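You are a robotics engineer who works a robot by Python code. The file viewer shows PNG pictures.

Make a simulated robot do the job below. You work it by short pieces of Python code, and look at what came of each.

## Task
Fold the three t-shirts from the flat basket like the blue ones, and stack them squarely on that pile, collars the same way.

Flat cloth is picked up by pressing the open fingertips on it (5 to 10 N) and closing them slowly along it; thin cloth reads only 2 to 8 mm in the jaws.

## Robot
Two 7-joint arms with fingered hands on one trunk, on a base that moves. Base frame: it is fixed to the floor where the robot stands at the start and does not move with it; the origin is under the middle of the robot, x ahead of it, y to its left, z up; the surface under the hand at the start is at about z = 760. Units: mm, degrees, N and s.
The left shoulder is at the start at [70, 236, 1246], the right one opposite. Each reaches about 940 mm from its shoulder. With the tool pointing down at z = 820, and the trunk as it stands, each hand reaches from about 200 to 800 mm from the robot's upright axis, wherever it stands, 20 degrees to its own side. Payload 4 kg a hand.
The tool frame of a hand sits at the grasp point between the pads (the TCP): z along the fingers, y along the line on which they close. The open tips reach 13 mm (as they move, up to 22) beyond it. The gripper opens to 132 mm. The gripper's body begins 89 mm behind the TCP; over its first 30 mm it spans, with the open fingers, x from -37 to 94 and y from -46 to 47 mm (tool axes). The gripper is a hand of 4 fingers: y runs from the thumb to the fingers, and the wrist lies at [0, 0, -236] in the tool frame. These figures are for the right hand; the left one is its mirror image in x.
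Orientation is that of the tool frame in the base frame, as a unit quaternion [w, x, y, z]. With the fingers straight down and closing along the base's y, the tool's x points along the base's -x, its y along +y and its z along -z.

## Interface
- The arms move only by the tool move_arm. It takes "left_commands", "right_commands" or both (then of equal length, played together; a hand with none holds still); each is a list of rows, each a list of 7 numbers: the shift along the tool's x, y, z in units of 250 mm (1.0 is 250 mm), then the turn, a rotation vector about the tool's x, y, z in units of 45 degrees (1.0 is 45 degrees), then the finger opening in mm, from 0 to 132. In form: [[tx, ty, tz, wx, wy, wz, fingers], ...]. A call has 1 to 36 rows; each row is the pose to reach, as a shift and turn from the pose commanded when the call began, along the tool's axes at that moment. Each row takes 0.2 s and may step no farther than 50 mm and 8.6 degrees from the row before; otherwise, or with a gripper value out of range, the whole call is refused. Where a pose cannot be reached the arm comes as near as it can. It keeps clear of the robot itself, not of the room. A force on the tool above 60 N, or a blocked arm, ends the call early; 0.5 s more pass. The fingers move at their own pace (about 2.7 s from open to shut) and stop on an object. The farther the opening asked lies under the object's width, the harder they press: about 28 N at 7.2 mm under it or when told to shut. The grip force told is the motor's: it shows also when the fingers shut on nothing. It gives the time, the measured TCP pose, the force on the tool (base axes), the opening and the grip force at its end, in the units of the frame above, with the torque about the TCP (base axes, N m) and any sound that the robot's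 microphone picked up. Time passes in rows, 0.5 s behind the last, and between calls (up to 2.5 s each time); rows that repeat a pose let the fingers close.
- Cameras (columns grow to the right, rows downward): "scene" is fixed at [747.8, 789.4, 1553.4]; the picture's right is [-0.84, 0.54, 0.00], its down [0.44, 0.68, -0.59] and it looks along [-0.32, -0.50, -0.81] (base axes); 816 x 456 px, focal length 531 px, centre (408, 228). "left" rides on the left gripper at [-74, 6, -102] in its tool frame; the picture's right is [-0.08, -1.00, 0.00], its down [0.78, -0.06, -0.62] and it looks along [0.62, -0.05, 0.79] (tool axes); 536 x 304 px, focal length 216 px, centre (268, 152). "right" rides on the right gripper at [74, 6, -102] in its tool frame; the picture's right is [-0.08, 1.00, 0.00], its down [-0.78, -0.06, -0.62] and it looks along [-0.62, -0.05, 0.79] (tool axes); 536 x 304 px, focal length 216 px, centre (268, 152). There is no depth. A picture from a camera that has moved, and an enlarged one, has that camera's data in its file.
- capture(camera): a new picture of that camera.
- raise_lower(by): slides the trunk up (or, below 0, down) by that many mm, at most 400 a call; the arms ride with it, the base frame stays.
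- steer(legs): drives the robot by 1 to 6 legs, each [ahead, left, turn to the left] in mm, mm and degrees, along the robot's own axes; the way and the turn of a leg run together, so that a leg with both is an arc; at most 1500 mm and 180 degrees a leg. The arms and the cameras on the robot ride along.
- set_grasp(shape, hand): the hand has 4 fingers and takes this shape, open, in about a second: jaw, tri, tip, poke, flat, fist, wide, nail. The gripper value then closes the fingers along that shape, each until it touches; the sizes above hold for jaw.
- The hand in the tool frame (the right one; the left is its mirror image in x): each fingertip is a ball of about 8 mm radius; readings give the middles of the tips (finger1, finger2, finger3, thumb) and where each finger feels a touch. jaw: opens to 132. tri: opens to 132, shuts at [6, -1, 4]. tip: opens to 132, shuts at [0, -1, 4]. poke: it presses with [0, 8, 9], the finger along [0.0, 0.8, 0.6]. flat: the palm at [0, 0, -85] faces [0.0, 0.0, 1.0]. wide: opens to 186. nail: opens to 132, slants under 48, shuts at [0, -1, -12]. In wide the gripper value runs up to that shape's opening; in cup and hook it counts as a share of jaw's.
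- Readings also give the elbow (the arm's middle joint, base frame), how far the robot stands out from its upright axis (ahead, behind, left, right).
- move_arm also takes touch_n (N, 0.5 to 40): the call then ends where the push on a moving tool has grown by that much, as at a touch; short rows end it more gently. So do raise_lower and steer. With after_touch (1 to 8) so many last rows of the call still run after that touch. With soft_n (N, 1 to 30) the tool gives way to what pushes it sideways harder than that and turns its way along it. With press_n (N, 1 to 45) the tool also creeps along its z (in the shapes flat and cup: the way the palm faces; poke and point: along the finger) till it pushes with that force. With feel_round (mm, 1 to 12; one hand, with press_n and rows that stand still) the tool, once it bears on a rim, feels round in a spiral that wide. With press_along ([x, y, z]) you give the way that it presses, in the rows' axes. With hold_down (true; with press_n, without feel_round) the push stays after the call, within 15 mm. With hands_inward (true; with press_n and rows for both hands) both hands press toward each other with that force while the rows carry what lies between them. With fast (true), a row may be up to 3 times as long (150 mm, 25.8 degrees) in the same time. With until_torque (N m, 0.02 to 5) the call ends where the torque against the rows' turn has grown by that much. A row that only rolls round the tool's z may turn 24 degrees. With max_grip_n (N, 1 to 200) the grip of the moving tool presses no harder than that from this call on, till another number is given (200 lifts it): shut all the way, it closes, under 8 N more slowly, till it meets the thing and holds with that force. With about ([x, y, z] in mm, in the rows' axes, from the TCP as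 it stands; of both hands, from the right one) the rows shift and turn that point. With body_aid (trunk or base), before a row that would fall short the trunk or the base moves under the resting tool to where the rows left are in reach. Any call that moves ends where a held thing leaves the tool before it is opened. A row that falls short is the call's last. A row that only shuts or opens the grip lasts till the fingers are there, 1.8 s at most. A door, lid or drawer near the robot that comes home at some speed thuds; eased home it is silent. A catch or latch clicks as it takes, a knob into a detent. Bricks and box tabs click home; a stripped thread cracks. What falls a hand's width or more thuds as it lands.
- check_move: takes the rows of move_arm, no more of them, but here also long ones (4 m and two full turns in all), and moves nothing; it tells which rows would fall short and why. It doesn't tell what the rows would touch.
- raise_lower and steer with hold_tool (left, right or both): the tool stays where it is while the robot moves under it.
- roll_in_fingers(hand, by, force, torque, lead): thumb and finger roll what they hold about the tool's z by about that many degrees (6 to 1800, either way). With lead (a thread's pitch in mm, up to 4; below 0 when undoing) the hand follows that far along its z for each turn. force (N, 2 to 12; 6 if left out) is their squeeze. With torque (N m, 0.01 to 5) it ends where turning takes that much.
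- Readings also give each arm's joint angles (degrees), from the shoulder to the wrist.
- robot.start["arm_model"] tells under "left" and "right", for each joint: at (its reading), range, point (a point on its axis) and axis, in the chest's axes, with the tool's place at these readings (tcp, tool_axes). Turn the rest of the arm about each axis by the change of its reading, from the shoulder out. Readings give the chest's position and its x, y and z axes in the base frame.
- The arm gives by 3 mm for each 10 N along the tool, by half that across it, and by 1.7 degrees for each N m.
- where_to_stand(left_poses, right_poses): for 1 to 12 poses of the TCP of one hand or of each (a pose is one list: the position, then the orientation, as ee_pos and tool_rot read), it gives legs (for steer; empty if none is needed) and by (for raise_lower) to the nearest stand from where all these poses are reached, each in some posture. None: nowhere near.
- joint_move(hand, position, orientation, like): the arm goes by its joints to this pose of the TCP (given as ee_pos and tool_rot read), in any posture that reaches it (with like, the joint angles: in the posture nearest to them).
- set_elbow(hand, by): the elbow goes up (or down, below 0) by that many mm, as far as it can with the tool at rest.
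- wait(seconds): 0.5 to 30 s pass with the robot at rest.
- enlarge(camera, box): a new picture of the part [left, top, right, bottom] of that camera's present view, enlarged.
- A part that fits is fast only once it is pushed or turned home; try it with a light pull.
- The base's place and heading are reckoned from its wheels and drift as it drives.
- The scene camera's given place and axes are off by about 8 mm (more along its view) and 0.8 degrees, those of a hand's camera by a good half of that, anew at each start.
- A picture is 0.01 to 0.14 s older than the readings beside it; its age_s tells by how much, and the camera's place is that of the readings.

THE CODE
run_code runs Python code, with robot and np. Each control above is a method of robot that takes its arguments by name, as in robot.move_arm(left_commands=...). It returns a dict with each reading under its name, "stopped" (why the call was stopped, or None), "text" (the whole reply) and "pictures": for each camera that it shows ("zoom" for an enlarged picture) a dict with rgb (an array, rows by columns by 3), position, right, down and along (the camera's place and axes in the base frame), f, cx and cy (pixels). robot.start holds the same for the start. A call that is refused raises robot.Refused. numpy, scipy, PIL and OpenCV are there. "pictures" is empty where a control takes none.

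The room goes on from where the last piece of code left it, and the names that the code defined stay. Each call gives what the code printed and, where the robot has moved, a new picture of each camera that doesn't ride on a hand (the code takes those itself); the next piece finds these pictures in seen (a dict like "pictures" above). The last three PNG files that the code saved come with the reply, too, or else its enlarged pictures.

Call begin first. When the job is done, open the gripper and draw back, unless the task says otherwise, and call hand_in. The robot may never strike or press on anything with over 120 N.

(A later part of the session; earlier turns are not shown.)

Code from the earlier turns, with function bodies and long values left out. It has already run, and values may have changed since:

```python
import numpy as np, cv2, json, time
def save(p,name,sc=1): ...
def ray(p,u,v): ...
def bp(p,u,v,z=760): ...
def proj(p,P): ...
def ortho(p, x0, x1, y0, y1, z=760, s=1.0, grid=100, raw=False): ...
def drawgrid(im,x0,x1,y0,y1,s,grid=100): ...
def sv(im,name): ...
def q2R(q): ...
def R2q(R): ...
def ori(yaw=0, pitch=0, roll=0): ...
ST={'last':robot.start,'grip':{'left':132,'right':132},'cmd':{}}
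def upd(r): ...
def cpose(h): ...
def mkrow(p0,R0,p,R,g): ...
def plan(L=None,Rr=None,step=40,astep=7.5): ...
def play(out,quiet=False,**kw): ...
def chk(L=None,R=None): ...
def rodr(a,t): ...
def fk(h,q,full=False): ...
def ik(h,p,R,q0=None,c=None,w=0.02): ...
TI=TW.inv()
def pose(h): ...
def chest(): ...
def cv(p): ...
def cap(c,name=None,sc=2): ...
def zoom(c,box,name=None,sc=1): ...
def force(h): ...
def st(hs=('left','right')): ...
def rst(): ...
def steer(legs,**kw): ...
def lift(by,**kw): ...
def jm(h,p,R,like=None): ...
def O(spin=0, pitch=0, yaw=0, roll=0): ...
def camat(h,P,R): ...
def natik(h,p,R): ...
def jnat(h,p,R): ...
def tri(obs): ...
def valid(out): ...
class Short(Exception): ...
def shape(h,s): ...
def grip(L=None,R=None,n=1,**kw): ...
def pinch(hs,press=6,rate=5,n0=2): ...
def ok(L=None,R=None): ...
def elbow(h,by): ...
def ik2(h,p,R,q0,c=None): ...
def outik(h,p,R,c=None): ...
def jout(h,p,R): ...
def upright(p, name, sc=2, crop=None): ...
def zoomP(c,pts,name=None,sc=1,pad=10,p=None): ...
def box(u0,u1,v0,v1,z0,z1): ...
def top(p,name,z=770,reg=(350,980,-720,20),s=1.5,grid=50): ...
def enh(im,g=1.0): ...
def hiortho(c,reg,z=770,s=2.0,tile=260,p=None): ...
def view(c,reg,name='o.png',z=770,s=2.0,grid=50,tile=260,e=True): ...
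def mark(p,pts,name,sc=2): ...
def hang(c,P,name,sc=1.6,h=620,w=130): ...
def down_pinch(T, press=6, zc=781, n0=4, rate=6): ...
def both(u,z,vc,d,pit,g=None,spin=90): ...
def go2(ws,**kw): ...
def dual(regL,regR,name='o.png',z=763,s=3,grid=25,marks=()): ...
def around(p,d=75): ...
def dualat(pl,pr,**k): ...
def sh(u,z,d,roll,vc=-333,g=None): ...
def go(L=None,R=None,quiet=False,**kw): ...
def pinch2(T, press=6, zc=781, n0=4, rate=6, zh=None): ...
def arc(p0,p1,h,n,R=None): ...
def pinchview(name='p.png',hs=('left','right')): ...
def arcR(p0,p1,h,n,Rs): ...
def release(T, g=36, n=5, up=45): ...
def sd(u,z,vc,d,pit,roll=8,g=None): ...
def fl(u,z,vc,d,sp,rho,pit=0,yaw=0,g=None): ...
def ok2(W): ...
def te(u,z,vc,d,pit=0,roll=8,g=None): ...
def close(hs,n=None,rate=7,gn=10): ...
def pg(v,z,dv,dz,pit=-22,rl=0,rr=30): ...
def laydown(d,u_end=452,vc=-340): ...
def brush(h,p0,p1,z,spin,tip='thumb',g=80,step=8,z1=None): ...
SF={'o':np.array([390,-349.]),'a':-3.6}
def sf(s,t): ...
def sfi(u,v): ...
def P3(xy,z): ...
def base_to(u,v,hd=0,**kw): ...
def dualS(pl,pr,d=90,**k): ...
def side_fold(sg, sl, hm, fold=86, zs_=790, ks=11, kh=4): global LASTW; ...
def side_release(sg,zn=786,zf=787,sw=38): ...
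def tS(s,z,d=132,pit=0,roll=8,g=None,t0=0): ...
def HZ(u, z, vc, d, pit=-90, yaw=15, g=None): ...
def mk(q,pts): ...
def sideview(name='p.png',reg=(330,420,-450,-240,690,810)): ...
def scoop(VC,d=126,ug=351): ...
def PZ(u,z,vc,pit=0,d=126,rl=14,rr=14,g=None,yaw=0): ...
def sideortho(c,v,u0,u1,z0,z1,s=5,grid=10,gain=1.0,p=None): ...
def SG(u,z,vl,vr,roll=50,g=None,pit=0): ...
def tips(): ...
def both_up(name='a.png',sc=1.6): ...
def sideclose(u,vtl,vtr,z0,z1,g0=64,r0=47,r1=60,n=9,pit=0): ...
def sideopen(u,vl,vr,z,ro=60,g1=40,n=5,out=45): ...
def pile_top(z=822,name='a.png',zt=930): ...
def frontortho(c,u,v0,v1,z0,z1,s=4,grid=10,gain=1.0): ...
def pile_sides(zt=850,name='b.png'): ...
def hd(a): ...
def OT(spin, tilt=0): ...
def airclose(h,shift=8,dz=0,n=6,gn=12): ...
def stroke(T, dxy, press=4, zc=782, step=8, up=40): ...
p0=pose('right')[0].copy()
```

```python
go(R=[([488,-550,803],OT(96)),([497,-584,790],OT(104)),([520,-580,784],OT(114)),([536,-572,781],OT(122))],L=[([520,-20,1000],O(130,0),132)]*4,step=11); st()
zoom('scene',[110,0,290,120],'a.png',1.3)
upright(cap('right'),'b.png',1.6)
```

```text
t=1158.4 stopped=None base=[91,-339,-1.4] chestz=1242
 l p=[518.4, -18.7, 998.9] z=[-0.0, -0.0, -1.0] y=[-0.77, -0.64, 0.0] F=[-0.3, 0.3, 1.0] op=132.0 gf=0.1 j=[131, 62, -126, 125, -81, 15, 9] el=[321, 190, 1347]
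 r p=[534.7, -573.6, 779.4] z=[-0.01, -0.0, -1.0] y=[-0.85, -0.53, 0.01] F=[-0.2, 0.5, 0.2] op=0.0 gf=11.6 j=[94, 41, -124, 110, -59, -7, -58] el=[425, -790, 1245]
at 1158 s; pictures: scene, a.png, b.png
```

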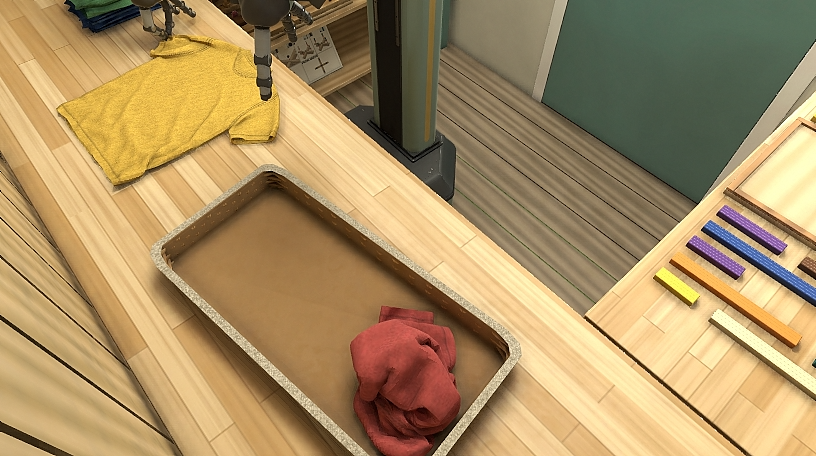

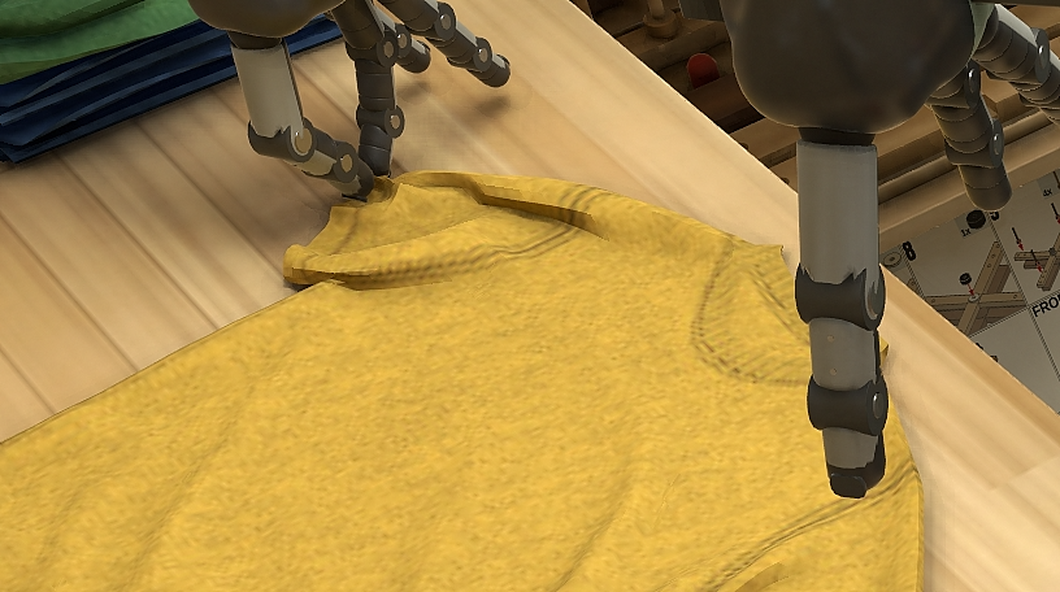

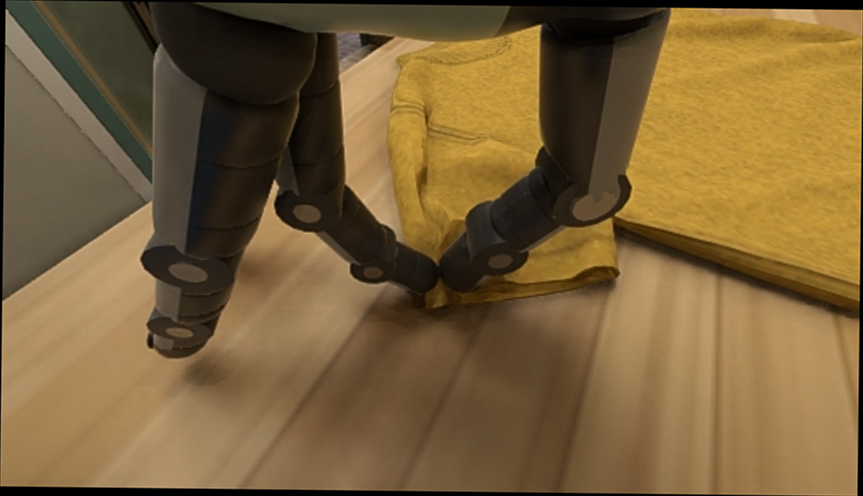

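```python
release({'right':(-12,-7)},g=36,up=45)
go(R=[([450,-500,880],O(0,0),132)],L=[([450,-180,880],O(180,0),132)],step=45); st()
dual((380,640,-340,-70),(380,640,-620,-350),z=766,s=2.6,grid=25,name='b.png')
view('scene',(370,900,-650,-80),'a.png',z=765,s=1.7,grid=50,e=True,tile=300)
```

```text
t=1165.9 stopped=None base=[91,-339,-1.4] chestz=1248
 l p=[448.0, -177.1, 881.0] z=[-0.0, 0.0, -1.0] y=[-0.01, -1.0, -0.0] F=[0.2, -0.6, 0.4] op=132.0 gf=0.1 j=[106, 37, -121, 135, -66, -6, 94] el=[453, 77, 1313]
 r p=[451.9, -499.0, 877.8] z=[-0.01, 0.0, -1.0] y=[0.0, 1.0, 0.0] F=[0.3, 0.2, -0.1] op=132.0 gf=0.0 j=[99, 37, -113, 132, -72, -6, 92] el=[444, -769, 1284]
at 1166 s; pictures: scene, b.png, a.png
```

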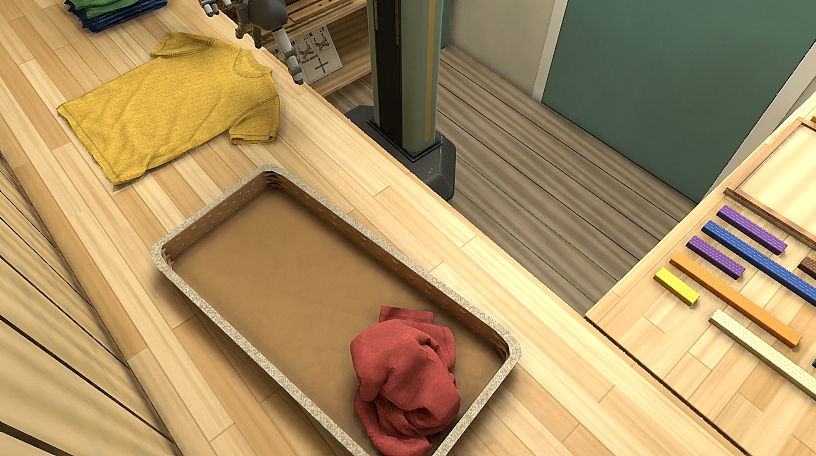

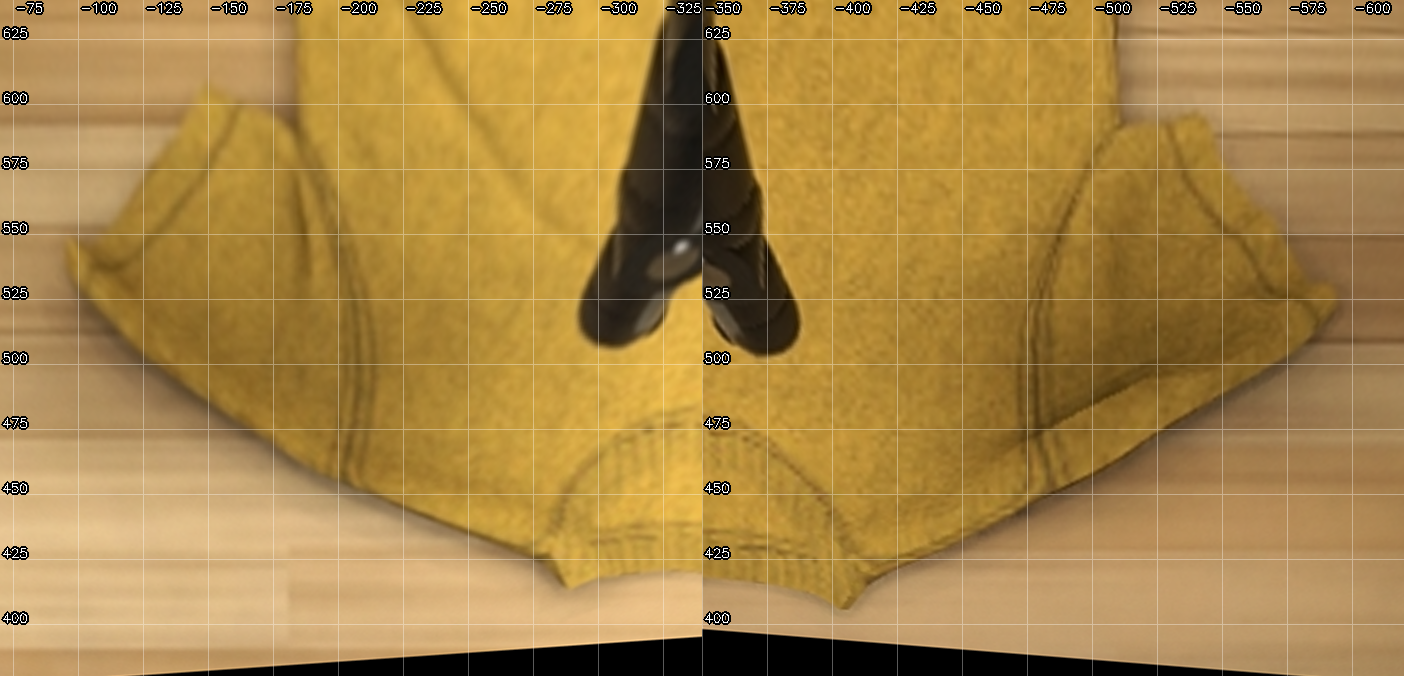

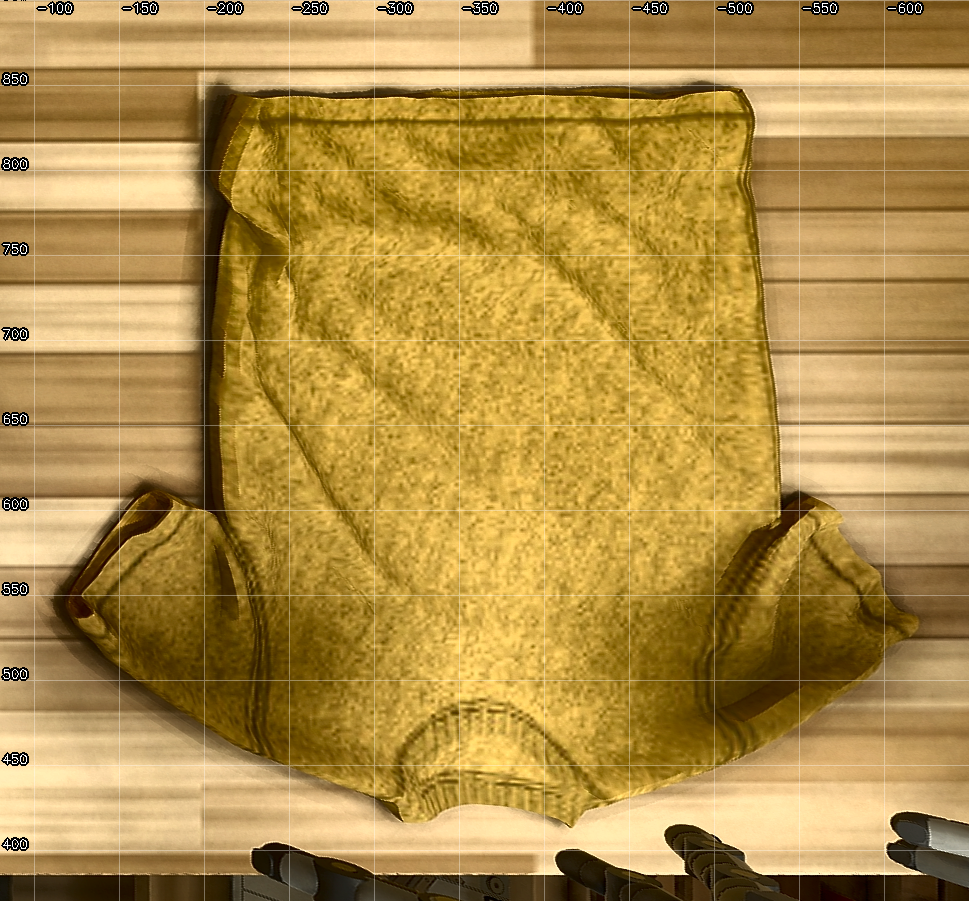

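```python
go(L=[([740,-200,880],O(180,0),132)],R=[([740,-485,880],O(0,0),132)],step=45); st()
dual((690,880,-310,-130),(690,880,-560,-380),z=765,s=3.2,grid=25,name='b.png')
print(SF)
```

```text
t=1167.8 stopped=None base=[91,-339,-1.4] chestz=1246
 l p=[738.4, -200.4, 878.2] z=[-0.01, -0.0, -1.0] y=[-0.01, -1.0, 0.0] F=[-1.1, -0.1, 0.8] op=132.0 gf=0.1 j=[101, 14, -125, 67, -64, 22, 55] el=[503, -53, 1297]
 r p=[741.8, -487.1, 874.7] z=[-0.01, 0.0, -1.0] y=[-0.0, 1.0, 0.0] F=[-0.2, -0.3, 0.7] op=132.0 gf=0.1 j=[96, 12, -118, 59, -70, 19, 48] el=[499, -627, 1270]
{'o': array([ 390., -349.]), 'a': -3.6}
at 1168 s; pictures: scene, b.png
```

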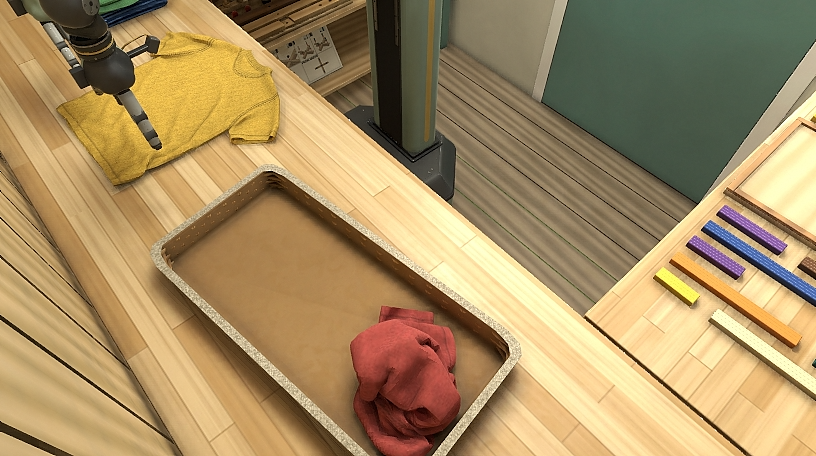

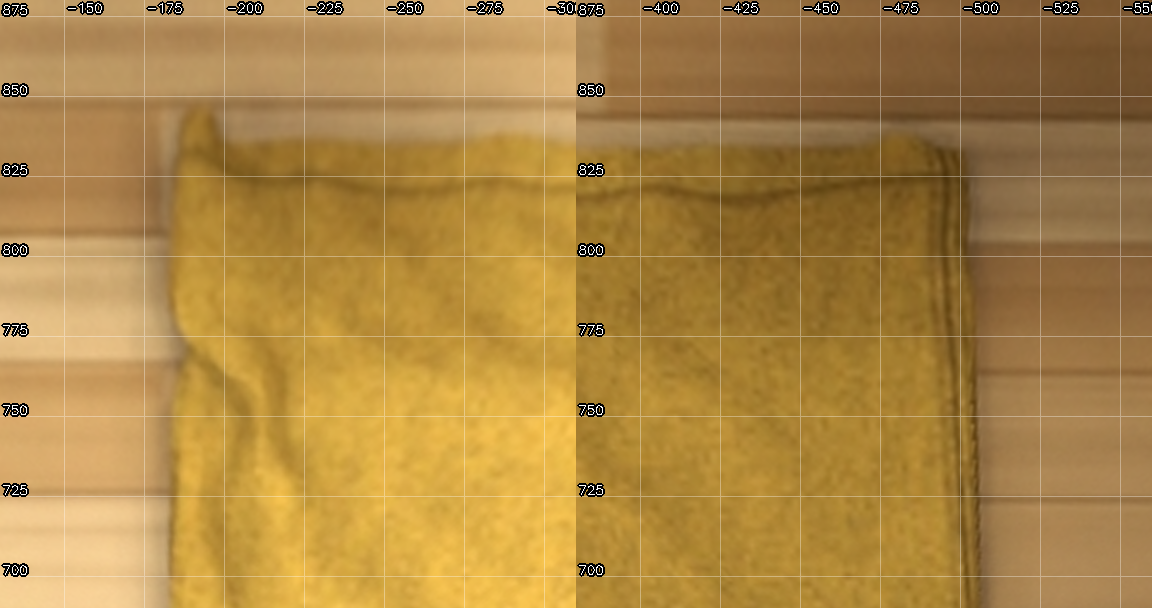

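```python
SF.update(o=np.array([410.,-347.]),a=0.5); A=SF['a']
go(L=[([520,-200,900],O(180,0),60)],R=[([760,-400,900],O(0,-8),60)],step=45)
base_to(140,-490); st()
sl,hm=(115,-230),(404,-152)
L=[([*sf(110,-120),880],O(180+A,0),36),([*sf(*sl),850],O(180+A,0),36)]
R=[([*sf(*hm),870],O(A,-8),36),([*sf(*hm),850],O(A,-8),36)]
print(ok(L=L,R=R)); go(L=L,R=R,step=40); st()
dualS(sf(*sl),sf(*hm),z=765)
```

```text
t=1171.9 stopped=None base=[138,-487,-1.1] chestz=1247
 l p=[567.9, -353.2, 898.4] z=[-0.0, -0.0, -1.0] y=[-0.01, -1.0, 0.0] F=[0.8, -0.5, -0.3] op=59.0 gf=0.1 j=[106, 33, -117, 122, -68, 2, 87] el=[512, -92, 1322]
 r p=[810.7, -552.8, 894.3] z=[0.13, -0.0, -0.99] y=[0.0, 1.0, -0.0] F=[-0.4, -0.7, 0.0] op=60.5 gf=0.1 j=[97, 4, -114, 60, -68, 11, 56] el=[552, -730, 1276]
ok
t=1173.9 stopped=None base=[138,-487,-1.0] chestz=1249
 l p=[527.6, -575.0, 847.2] z=[0.0, -0.0, -1.0] y=[0.01, -1.0, 0.0] F=[-1.0, -0.5, -0.2] op=35.4 gf=0.1 j=[95, -4, -111, 100, -68, 1, 106] el=[556, -317, 1268]
 r p=[815.6, -492.6, 851.6] z=[0.14, -0.0, -0.99] y=[-0.01, 1.0, -0.0] F=[0.4, -0.5, -0.2] op=35.1 gf=0.0 j=[91, -7, -117, 45, -66, 12, 55] el=[548, -661, 1241]
at 1174 s; pictures: scene, o.png
```

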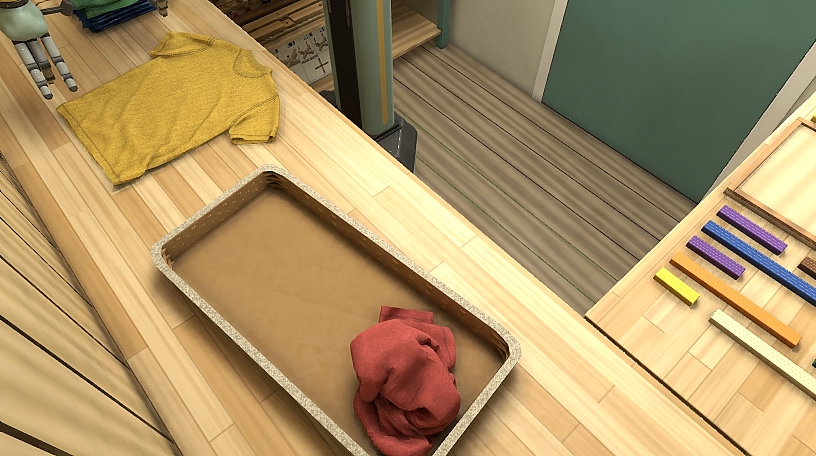

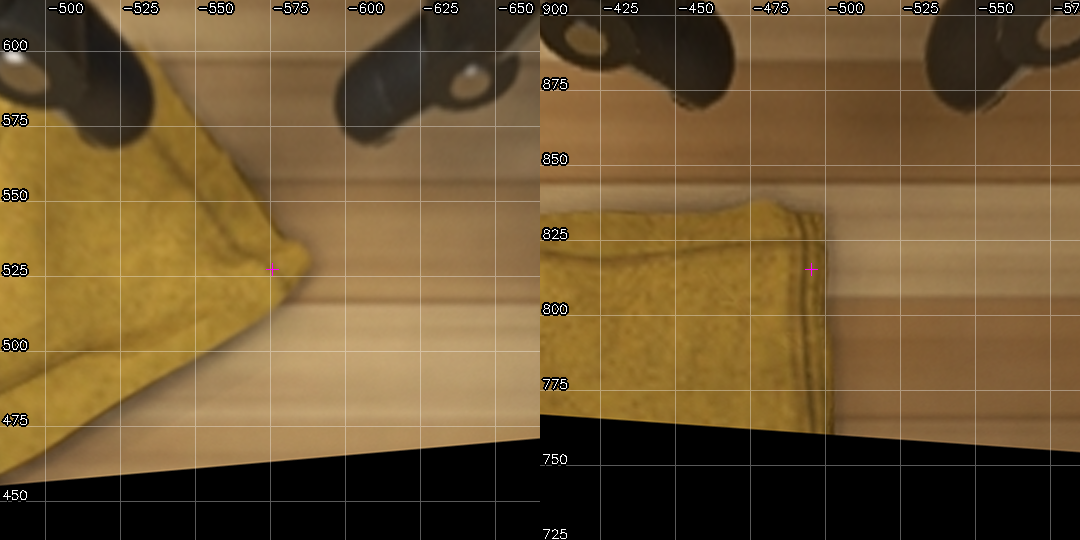

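```python
SF['o']=np.array([410.,-345.5])
def sf_pinch(sg,sl,hm,hands=None):
    A=SF['a']; near,far=('left','right') if sg<0 else ('right','left')
    sp={'left':180+A,'right':A}; lat=sf(0,1)-sf(0,0); shf=-sg*15*lat
    T={near:(sf(*sl),O(sp[near],0),36,shf),far:(sf(*hm),O(sp[far],-8),36,shf)}
    if hands: T={h:T[h] for h in hands}
    pinch2(T,zh=815,zc=780,press=7,n0=5)
def sf_plan(sg,fold=86,zs_=790,ks=11,kh=4,P=None):
    A=SF['a']; near,far=('left','right') if sg<0 else ('right','left')
    sp={'left':180+A,'right':A}
    pn,pf=P or (pose(near)[0].copy(),pose(far)[0].copy()); sn,tn=sfi(*pn[:2]); s_f,tf=sfi(*pf[:2])
    en=2*sg*(fold+ks)-tn; ef=2*sg*(fold+kh)-tf
    AN=arcR(pn,P3(sf(sn-1,en),zs_),abs(en-tn)*.36,12,[O(sp[near],0,0,roll=sg*a) for a in(14,17,20,23,25)])
    AF=arcR(pf,P3(sf(s_f+1,ef),787),abs(ef-tf)*.37,12,[O(sp[far],-a) for a in(16,17,18)])
    AN=[(pn+[0,0,3],O(sp[near],0,0,roll=sg*5)),(pn+[0,0,8],O(sp[near],0,0,roll=sg*10))]+AN
    AF=[(pf+[0,0,2],O(sp[far],-11)),(pf+[0,0,5],O(sp[far],-14))]+AF
    print('near',np.round([sn,tn,en]),'far',np.round([s_f,tf,ef]))
    return {('L' if near=='left' else 'R'):AN,('L' if far=='left' else 'R'):AF}
def part(W,a,b=None): return {k:v[a:b] for k,v in W.items()}
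sf_pinch(-1,sl,hm)
P0=(pose('left')[0].copy(),pose('right')[0].copy())
WW=sf_plan(-1,P=P0); print(ok(**WW))
go(**part(WW,0,6)); st(); pinchview('a.png'); zoom('scene',[30,0,290,190],'b.png',1.3)
```

```text
left pinched at [ 526.6 -569.5  776.2] op 35.3 F [-0.8 -1.9  6.4]
right pinched at [ 824.1 -497.7  780. ] op 35.5 F [ 0.2 -0.1 -0.6]
Traceback (most recent call last):
  File "code198", line 20, in <module>
    sf_pinch(-1,sl,hm)
    ~~~~~~~~^^^^^^^^^^
  File "code198", line 7, in sf_pinch
    pinch2(T,zh=815,zc=780,press=7,n0=5)
    ~~~~~~^^^^^^^^^^^^^^^^^^^^^^^^^^^^^^
  File "code50", line 14, in pinch2
    if r['stopped']: raise Short(r['stopped'])
                     ^^^^^^^^^^^^^^^^^^^^^^^^^
Short: stopped in row 5 (right hand): the arm was blocked (forearm on the other arm); the commanded pose is now the measured one
at 1178 s; hardest press of base, trunk or arm so far: 64 N; pictures: scene
```

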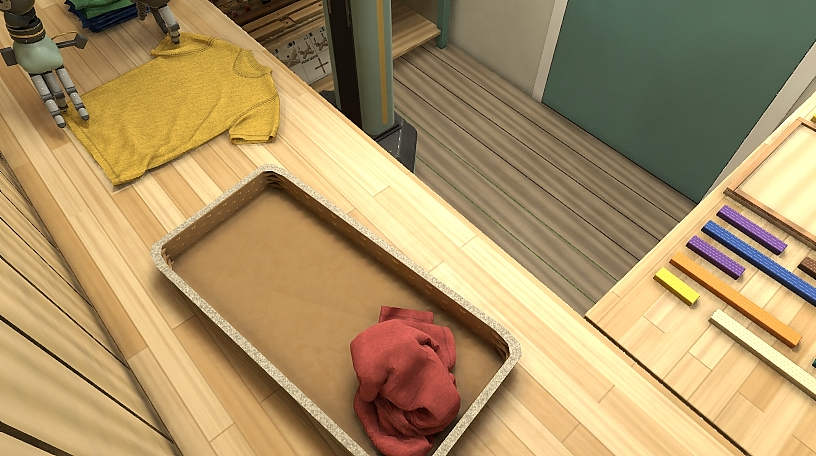

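```python
st(); print(ST['last']['text'][-600:])
def armpts(h):
    p,R=pose(h); w=p+R.apply([0,0,-236]); e=TI.apply(ST['last'][h+'_elbow']); return e,w,p+R.apply([0,0,-100])
def segd(a,b,c,d):
    t=np.linspace(0,1,40)[:,None]; P=a+(b-a)*t; Q=c+(d-c)*t
    D=np.linalg.norm(P[:,None]-Q[None],axis=2); i,j=np.unravel_index(D.argmin(),D.shape); return round(D.min()),round(i/39,2),round(j/39,2)
def clear():
    el,wl,hl=armpts('left'); er,wr,hr=armpts('right')
    print('fore-fore',segd(el,wl,er,wr),'Lhand-Rfore',segd(wl,hl,er,wr),'Rhand-Lfore',segd(wr,hr,el,wl),'hands',segd(wl,hl,wr,hr))
clear(); print(armpts('left'),armpts('right'))
```

```text
t=1178.2 stopped=stopped in row 5 (right hand): the arm was blocked (forearm on the other arm); the commanded pose is now the measured one base=[138,-487,-1.0] chestz=1248
 l p=[526.6, -569.5, 776.2] z=[-0.0, 0.01, -1.0] y=[0.01, -1.0, -0.01] F=[-0.8, -1.9, 6.4] op=35.3 gf=0.0 j=[97, -11, -128, 96, -51, 3, 108] el=[548, -354, 1270]
 r p=[824.1, -497.7, 780.0] z=[0.15, -0.0, -0.99] y=[0.0, 1.0, -0.0] F=[0.2, -0.1, -0.6] op=35.5 gf=0.0 j=[82, -13, -123, 29, -60, 16, 51] el=[533, -627, 1180]
l's z of: [20.0, 0.0]
right joints allow a turn about the tool's z of: [0.0, -240.0]
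the right forearm leant on something, up to 65 N
trunk travel left (down, up): [-727.0, 213.0]
robot x, y, heading: [210.0, -460.1, 7.7]
stands out: [715.0, 288.0, 303.0, 305.0]
chest position: [215.0, -462.0, 1247.9]
chest axes: [[0.9911, 0.1334, -0.0037], [-0.1334, 0.9911, 0.0002], [0.0037, 0.0003, 1.0]]
hardest press of base, trunk or arm so far: 64 N
stops so far: 3, the hardest at 85 N
stopped in row 5 (right hand): the arm was blocked (forearm on the other arm); the commanded pose is now the measured one
fore-fore (117, np.float64(0.74), np.float64(0.28)) Lhand-Rfore (144, np.float64(0.0), np.float64(0.31)) Rhand-Lfore (263, np.float64(0.0), np.float64(0.82)) hands (271, np.float64(0.0), np.float64(0.0))
(array([ 547.7218454 , -354.22460399, 1269.5       ]), array([ 527.39173109, -571.92815531, 1012.18632242]), array([ 526.94405805, -570.53408606,  876.19420442])) (array([ 532.57629151, -627.07310078, 1180.2       ]), array([ 787.7839371 , -497.21989923, 1013.1882105 ]), array([ 808.71334216, -497.485508  ,  878.80856377]))
at 1178 s; hardest press of base, trunk or arm so far: 64 N; pictures: none, as the robot has not moved
```

```python
go(L=[([522,-565,795],O(180+A,-6)),([515,-545,830],O(180+A,-15))],R=[([824,-499,800],O(A,-8)),([815,-500,835],O(A,-6))],step=15); clear()
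go(L=[([500,-470,860],O(180+A,-12))],R=[([760,-510,860],O(A,-4))],step=30); st(); clear()
base_to(195,-505); st(); clear()
```

```text
!! left off by 60.4 15.4
!! right off by 56.5 3.0
STOP: stopped in row 1 (left hand): the arm was blocked (forearm on the other arm); the commanded pose is now the measured one []
Traceback (most recent call last):
  File "code200", line 1, in <module>
    go(L=[([522,-565,795],O(180+A,-6)),([515,-545,830],O(180+A,-15))],R=[([824,-499,800],O(A,-8)),([815,-500,835],O(A,-6))],step=15); clear()
    ~~^^^^^^^^^^^^^^^^^^^^^^^^^^^^^^^^^^^^^^^^^^^^^^^^^^^^^^^^^^^^^^^^^^^^^^^^^^^^^^^^^^^^^^^^^^^^^^^^^^^^^^^^^^^^^^^^^^^^^^^^^^^^^^
  File "code47", line 5, in go
    if r['stopped'] and 'touch_n' not in kw: raise Short('stopped: '+str(r['stopped']))
                                             ^^^^^^^^^^^^^^^^^^^^^^^^^^^^^^^^^^^^^^^^^^
Short: stopped: stopped in row 1 (left hand): the arm was blocked (forearm on the other arm); the commanded pose is now the measured one
at 1179 s; hardest press of base, trunk or arm so far: 64 N; pictures: scene
```

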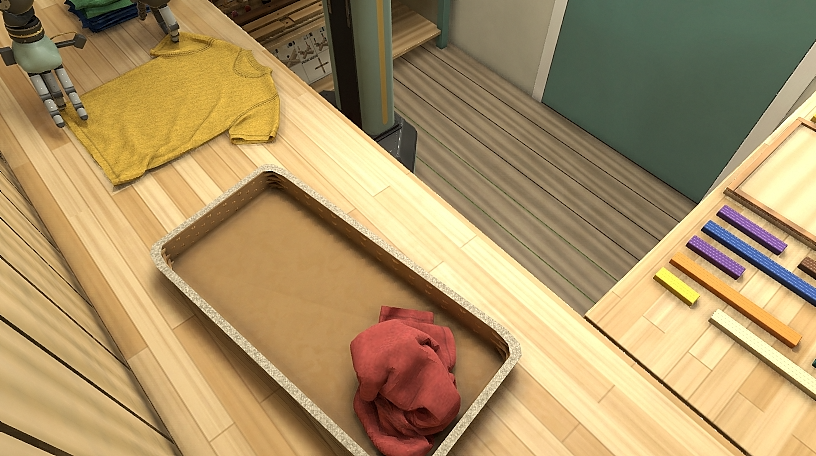

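```python
st(); clear(); print(ST['last']['text'][-420:])
p=pose('left')[0]
go(L=[(p+[0,2,4],O(180+A,-6,0,roll=-6)),(p+[0,6,10],O(180+A,-12,0,roll=-12))],check=False); st(); clear(); print(ST['last']['text'][-300:])
```

```text
t=1178.9 stopped=stopped in row 1 (left hand): the arm was blocked (forearm on the other arm); the commanded pose is now the measured one base=[138,-486,-1.0] chestz=1248
 l p=[525.0, -568.1, 775.1] z=[-0.01, 0.01, -1.0] y=[0.01, -1.0, -0.01] F=[-1.1, 0.6, 3.4] op=23.3 gf=0.0 j=[97, -11, -128, 96, -51, 3, 108] el=[548, -354, 1270]
 r p=[825.2, -498.7, 779.4] z=[0.15, -0.0, -0.99] y=[0.01, 1.0, -0.0] F=[-0.4, 0.7, -0.2] op=23.6 gf=0.0 j=[82, -13, -124, 29, -60, 16, 50] el=[536, -627, 1178]
fore-fore (119, np.float64(0.74), np.float64(0.28)) Lhand-Rfore (146, np.float64(0.0), np.float64(0.31)) Rhand-Lfore (265, np.float64(0.0), np.float64(0.82)) hands (272, np.float64(0.0), np.float64(0.0))
]
robot x, y, heading: [210.0, -460.0, 7.7]
stands out: [717.0, 288.0, 303.0, 305.0]
chest position: [215.3, -461.7, 1248.1]
chest axes: [[0.991, 0.1335, -0.0041], [-0.1335, 0.9911, -0.0001], [0.004, 0.0006, 1.0]]
hardest press of base, trunk or arm so far: 64 N
stops so far: 4, the hardest at 85 N
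stopped in row 1 (left hand): the arm was blocked (forearm on the other arm); the commanded pose is now the measured one
t=1181.4 stopped=None base=[138,-487,-1.0] chestz=1251
 l p=[527.0, -564.1, 785.4] z=[0.21, -0.22, -0.95] y=[-0.03, -0.98, 0.21] F=[0.8, 0.7, 0.2] op=0.1 gf=12.6 j=[95, -2, -128, 112, -44, -24, 107] el=[560, -293, 1264]
 r p=[823.7, -497.5, 778.8] z=[0.15, -0.0, -0.99] y=[0.0, 1.0, -0.0] F=[0.3, -0.0, 0.3] op=0.0 gf=11.9 j=[81, -14, -124, 28, -60, 16, 50] el=[529, -624, 1182]
fore-fore (176, np.float64(0.79), np.float64(0.28)) Lhand-Rfore (190, np.float64(0.0), np.float64(0.26)) Rhand-Lfore (299, np.float64(0.0), np.float64(0.74)) hands (302, np.float64(1.0), np.float64(0.64))
0]
robot x, y, heading: [210.0, -460.1, 7.7]
stands out: [718.0, 288.0, 305.0, 304.0]
chest position: [216.1, -461.4, 1250.8]
chest axes: [[0.9911, 0.1333, -0.0041], [-0.1333, 0.9911, -0.0005], [0.004, 0.001, 1.0]]
hardest press of base, trunk or arm so far: 64 N
stops so far: 4, the hardest at 85 N
at 1182 s; hardest press of base, trunk or arm so far: 64 N; pictures: scene
```

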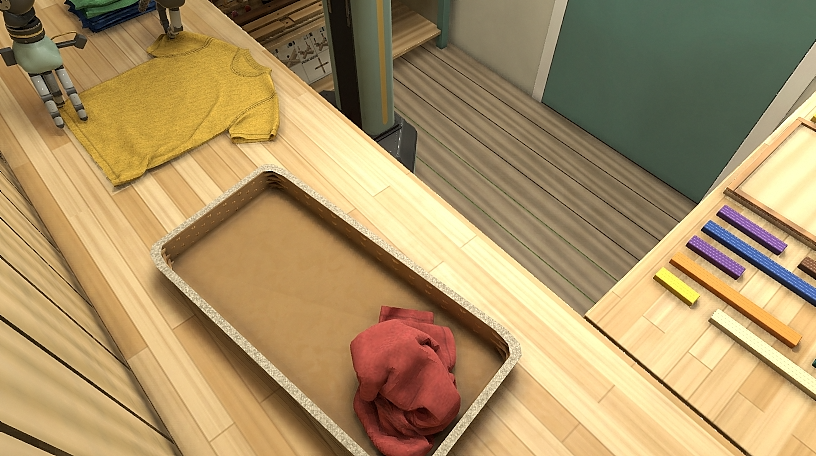

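```python
pl,Rl=cpose('left'); pr,Rr=cpose('right')
go(L=[(pl,Rl,12),(pl+[0,0,2],Rl,24),(pl+[0,0,5],Rl,36),(pl+[0,0,8],Rl,36),(pl+[0,10,45],Rl,36)],R=[(pr,Rr,12),(pr+[0,0,2],Rr,24),(pr+[0,0,4],Rr,36),(pr+[0,0,8],Rr,36),(pr+[-8,0,45],Rr,36)],step=20); clear()
go(L=[([500,-470,860],O(180+A,-12,0,roll=-8))],R=[([760,-510,860],O(A,-4))],step=30); st(); clear()
base_to(195,-505); st(); clear()
```

```text
fore-fore (204, np.float64(0.87), np.float64(0.36)) Lhand-Rfore (209, np.float64(0.0), np.float64(0.33)) Rhand-Lfore (292, np.float64(0.0), np.float64(0.77)) hands (292, np.float64(1.0), np.float64(0.64))
t=1185.7 stopped=None base=[138,-487,-1.0] chestz=1248
 l p=[501.0, -471.3, 861.3] z=[0.21, -0.15, -0.97] y=[-0.02, -0.99, 0.15] F=[-0.3, -0.7, 0.0] op=35.6 gf=0.0 j=[108, 9, -126, 133, -52, -22, 116] el=[550, -229, 1336]
 r p=[759.9, -510.3, 862.5] z=[0.07, 0.0, -1.0] y=[-0.01, 1.0, 0.0] F=[0.4, 0.4, -0.3] op=34.7 gf=0.0 j=[92, 2, -110, 63, -71, 7, 60] el=[554, -717, 1250]
fore-fore (276, np.float64(0.95), np.float64(0.64)) Lhand-Rfore (276, np.float64(0.03), np.float64(0.62)) Rhand-Lfore (298, np.float64(0.0), np.float64(0.87)) hands (278, np.float64(1.0), np.float64(0.9))
t=1187.3 stopped=None base=[195,-509,-1.1] chestz=1248
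 l p=[556.5, -488.3, 861.2] z=[0.21, -0.14, -0.97] y=[-0.02, -0.99, 0.14] F=[0.1, -0.2, 0.1] op=35.6 gf=0.1 j=[108, 9, -125, 133, -52, -22, 116] el=[602, -250, 1338]
 r p=[814.4, -528.6, 861.2] z=[0.07, -0.0, -1.0] y=[-0.01, 1.0, -0.0] F=[-0.5, 0.6, 0.2] op=34.7 gf=0.1 j=[92, 2, -110, 63, -71, 7, 60] el=[609, -736, 1250]
fore-fore (274, np.float64(0.95), np.float64(0.64)) Lhand-Rfore (274, np.float64(0.05), np.float64(0.64)) Rhand-Lfore (297, np.float64(0.0), np.float64(0.87)) hands (277, np.float64(1.0), np.float64(0.87))
at 1187 s; hardest press of base, trunk or arm so far: 64 N; pictures: scene
```

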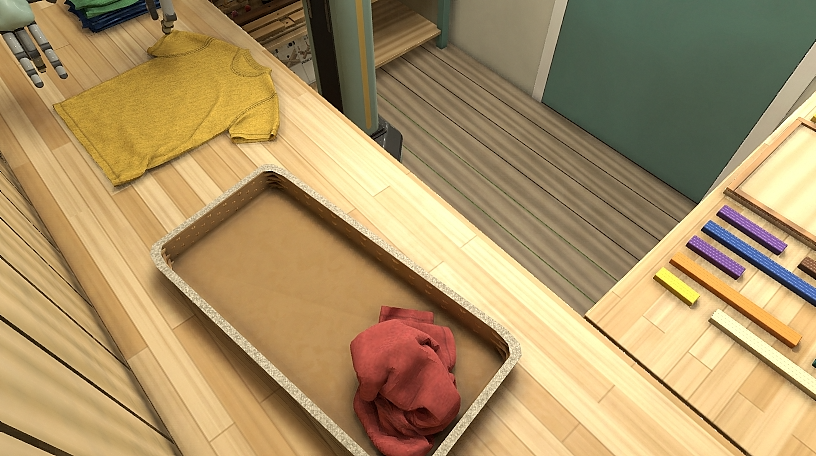

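```python
def mind():
    el,wl,hl=armpts('left'); er,wr,hr=armpts('right')
    return min(segd(el,wl,er,wr)[0],segd(wl,hl,er,wr)[0],segd(wr,hr,el,wl)[0])
def gog(L=None,R=None,lim=145,**kw):
    n=len(L or R)
    for i in range(n):
        go(L=L and L[i:i+1],R=R and R[i:i+1],**kw); m=mind(); print('gap',m,end='; ')
        if m<lim: raise Short('arms near: %d'%m)
    print()
L=[([*sf(115,-190),855],O(180+A,-10),36),([*sf(*sl),850],O(180+A,-10),36)]
R=[([*sf(*hm),855],O(A,-4),36),([*sf(*hm),850],O(A,-4),36)]
print(ok(L=L,R=R)); gog(L,R,step=30); st()
dualS(sf(*sl),sf(*hm),z=765)
```

```text
ok
gap 214; gap 190; 
t=1189.6 stopped=None base=[194,-509,-1.1] chestz=1248
 l p=[525.1, -574.6, 848.9] z=[0.17, 0.0, -0.98] y=[0.01, -1.0, 0.0] F=[0.1, 0.3, 0.0] op=35.7 gf=0.0 j=[105, -12, -118, 118, -61, -9, 128] el=[594, -381, 1322]
 r p=[816.4, -493.8, 850.4] z=[0.07, 0.0, -1.0] y=[-0.01, 1.0, 0.0] F=[1.1, 1.0, 0.2] op=34.7 gf=0.0 j=[90, -4, -111, 55, -71, 8, 60] el=[602, -694, 1238]
at 1190 s; hardest press of base, trunk or arm so far: 64 N; pictures: scene, o.png
```

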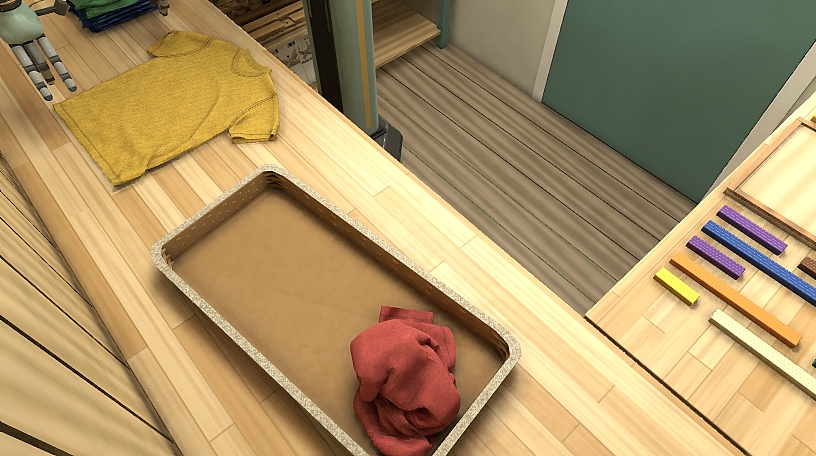

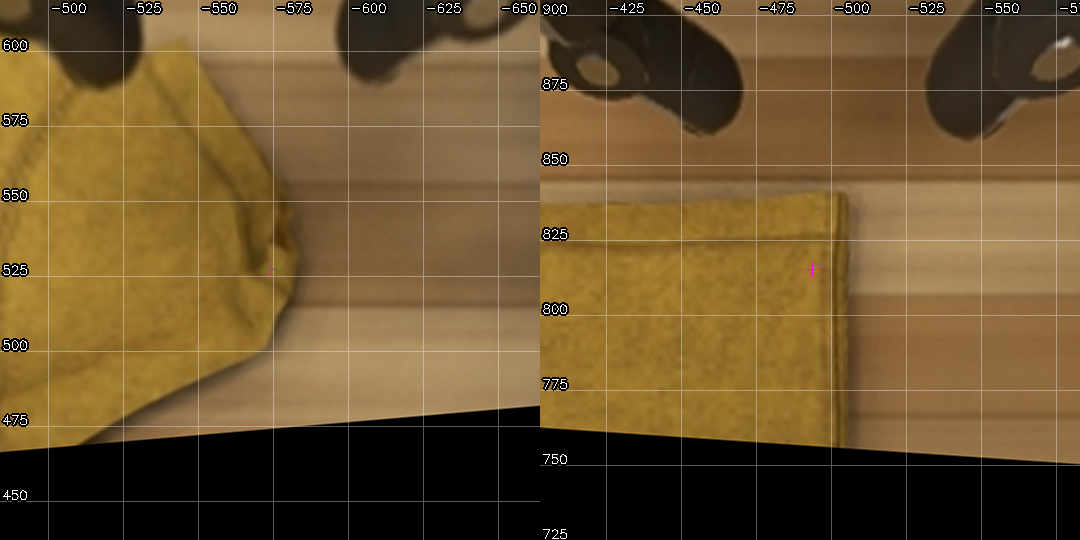

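```python
SF.update(o=np.array([412.,-346.]),a=-0.1); A=SF['a']
sl,hm=(114,-227),(407,-156)
Rn0,Rf0=O(180+A,-11),O(A,-4)
gog([([*sf(*sl),z],Rn0,36) for z in(820,795,783)],[([*sf(*hm),z],Rf0,36) for z in(820,795,783)],step=20,lim=145); st()
```

```text
gap 196; gap 193; gap 192; 
t=1192.7 stopped=None base=[194,-509,-1.1] chestz=1248
 l p=[524.5, -573.8, 782.8] z=[0.19, 0.0, -0.98] y=[-0.0, -1.0, -0.0] F=[-0.4, -0.2, 0.0] op=35.7 gf=0.0 j=[91, -12, -121, 111, -66, -20, 122] el=[601, -375, 1239]
 r p=[819.6, -502.5, 783.5] z=[0.07, -0.0, -1.0] y=[-0.0, 1.0, -0.0] F=[-0.9, -0.2, 0.3] op=34.7 gf=0.0 j=[84, -6, -114, 48, -66, 7, 56] el=[597, -686, 1197]
at 1193 s; hardest press of base, trunk or arm so far: 64 N; pictures: scene
```

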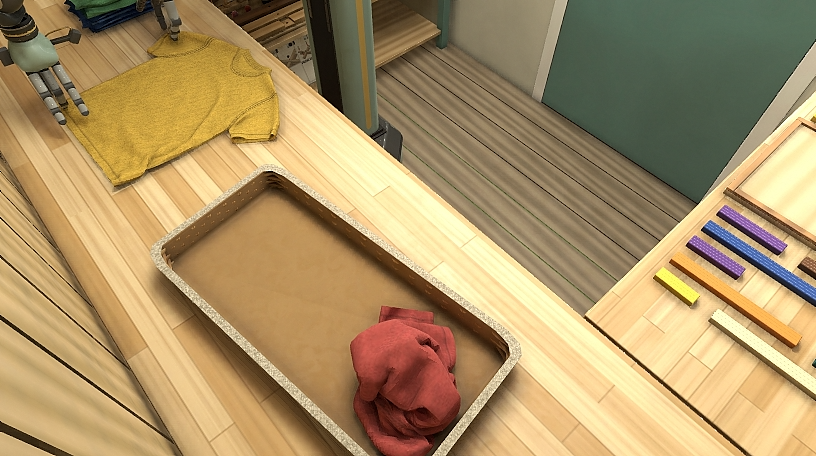

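```python
def sf_pinch(sg,sl,hm,hands=None,pn=-11,pf=-4,zh=None):
    A=SF['a']; near,far=('left','right') if sg<0 else ('right','left')
    sp={'left':180+A,'right':A}; lat=sf(0,1)-sf(0,0); shf=-sg*15*lat
    T={near:(sf(*sl),O(sp[near],pn),36,shf),far:(sf(*hm),O(sp[far],pf),36,shf)}
    if hands: T={h:T[h] for h in hands}
    pinch2(T,zh=zh,zc=780,press=7,n0=5); print('gap',mind())
def sf_plan(sg,fold=86,zs_=790,ks=11,kh=4,P=None):
    A=SF['a']; near,far=('left','right') if sg<0 else ('right','left')
    sp={'left':180+A,'right':A}
    pn,pf=P or (pose(near)[0].copy(),pose(far)[0].copy()); sn,tn=sfi(*pn[:2]); s_f,tf=sfi(*pf[:2])
    en=2*sg*(fold+ks)-tn; ef=2*sg*(fold+kh)-tf
    AN=arcR(pn,P3(sf(sn-1,en),zs_),abs(en-tn)*.36,12,[O(sp[near],p,0,roll=sg*a) for p,a in((-11,5),(-11,10),(-10,15),(-8,20),(-6,23),(-3,25),(0,25))])
    AF=arcR(pf,P3(sf(s_f+1,ef),787),abs(ef-tf)*.37,12,[O(sp[far],-a) for a in(5,6,8,10,12,14,16,18)])
    print('near',np.round([sn,tn,en]),'far',np.round([s_f,tf,ef]))
    return {('L' if near=='left' else 'R'):AN,('L' if far=='left' else 'R'):AF}
def part(W,a,b=None): return {k:v[a:b] for k,v in W.items()}
sf_pinch(-1,sl,hm)
P0=(pose('left')[0].copy(),pose('right')[0].copy())
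WW=sf_plan(-1,P=P0); print(ok(**WW))
go(**part(WW,0,4)); st(); print(mind()); pinchview('a.png'); zoom('scene',[30,0,290,190],'b.png',1.3)
```

```text
left pinched at [ 526.2 -559.3  776.3] op 0.0 F [-1.   0.6  7.3]
right pinched at [ 821.  -488.2  773.2] op 8.9 F [ 0.8 -2.3  7.9]
gap 183
near [ 114. -213.   19.] far [ 409. -142.  -38.]
ok
t=1199.0 stopped=None base=[194,-509,-1.1] chestz=1242
 l p=[527.7, -501.1, 850.7] z=[0.13, -0.35, -0.93] y=[-0.05, -0.94, 0.34] F=[-0.3, -0.5, 0.1] op=0.0 gf=5.7 j=[97, 24, -122, 136, -46, -28, 99] el=[600, -159, 1269]
 r p=[821.2, -460.1, 806.6] z=[0.17, 0.0, -0.99] y=[0.0, 1.0, 0.0] F=[-0.6, 0.4, 0.5] op=6.3 gf=12.0 j=[86, -8, -112, 53, -66, 0, 63] el=[603, -676, 1208]
248
at 1199 s; hardest press of base, trunk or arm so far: 64 N; pictures: scene, a.png, b.png
```

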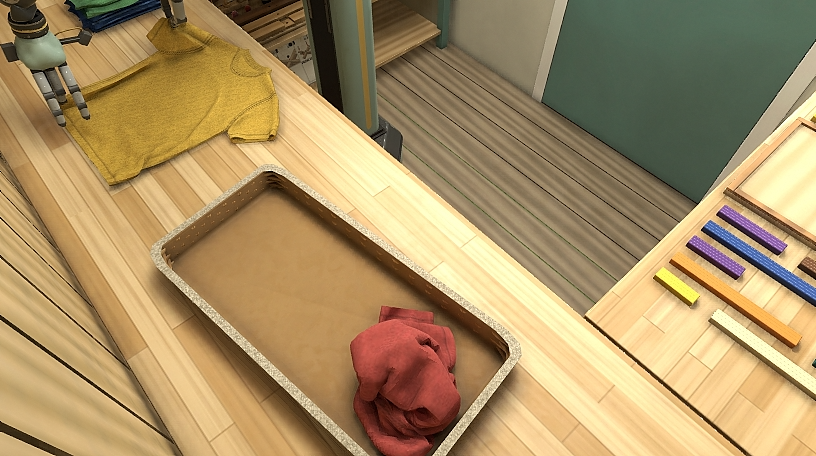

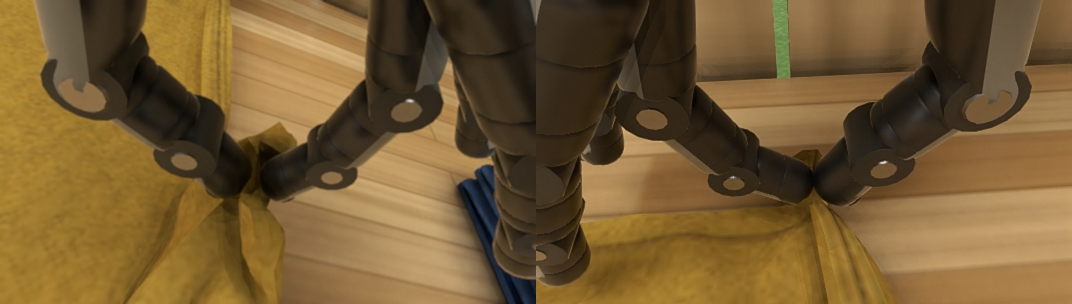

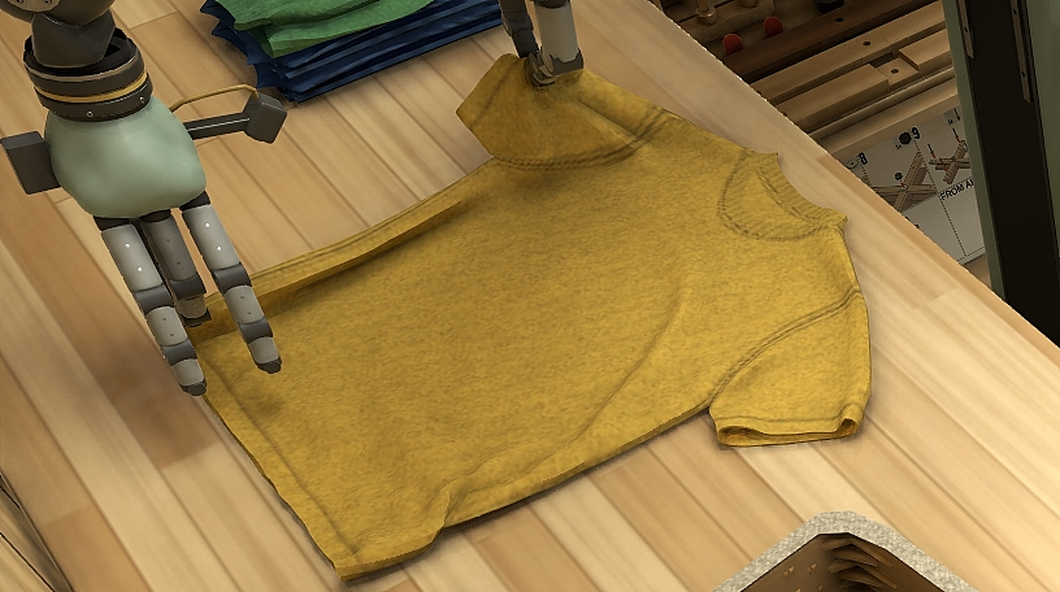

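```python
go(**part(WW,4)); st(); print(mind())
view('scene',(370,900,-650,-80),'a.png',z=768,s=1.7,grid=50,e=True,tile=300)
ims=[cap(c)['rgb'] for c in('left','right')]
sv(cv2.resize(cv2.rotate(np.vstack(ims),cv2.ROTATE_180),None,fx=1.6,fy=1.6,interpolation=cv2.INTER_CUBIC),'b.png')
```

```text
t=1201.9 stopped=None base=[194,-509,-1.1] chestz=1244
 l p=[525.5, -325.4, 787.6] z=[0.0, -0.43, -0.91] y=[-0.0, -0.91, 0.43] F=[0.8, 0.1, 0.4] op=0.0 gf=5.4 j=[85, 67, -125, 130, -38, -11, 50] el=[431, 31, 1212]
 r p=[821.2, -384.5, 781.9] z=[0.31, -0.0, -0.95] y=[0.0, 1.0, 0.0] F=[0.7, -0.5, 1.3] op=6.3 gf=11.8 j=[81, -20, -116, 43, -60, -6, 66] el=[572, -605, 1184]
267
at 1202 s; hardest press of base, trunk or arm so far: 64 N; pictures: scene, a.png, b.png
```

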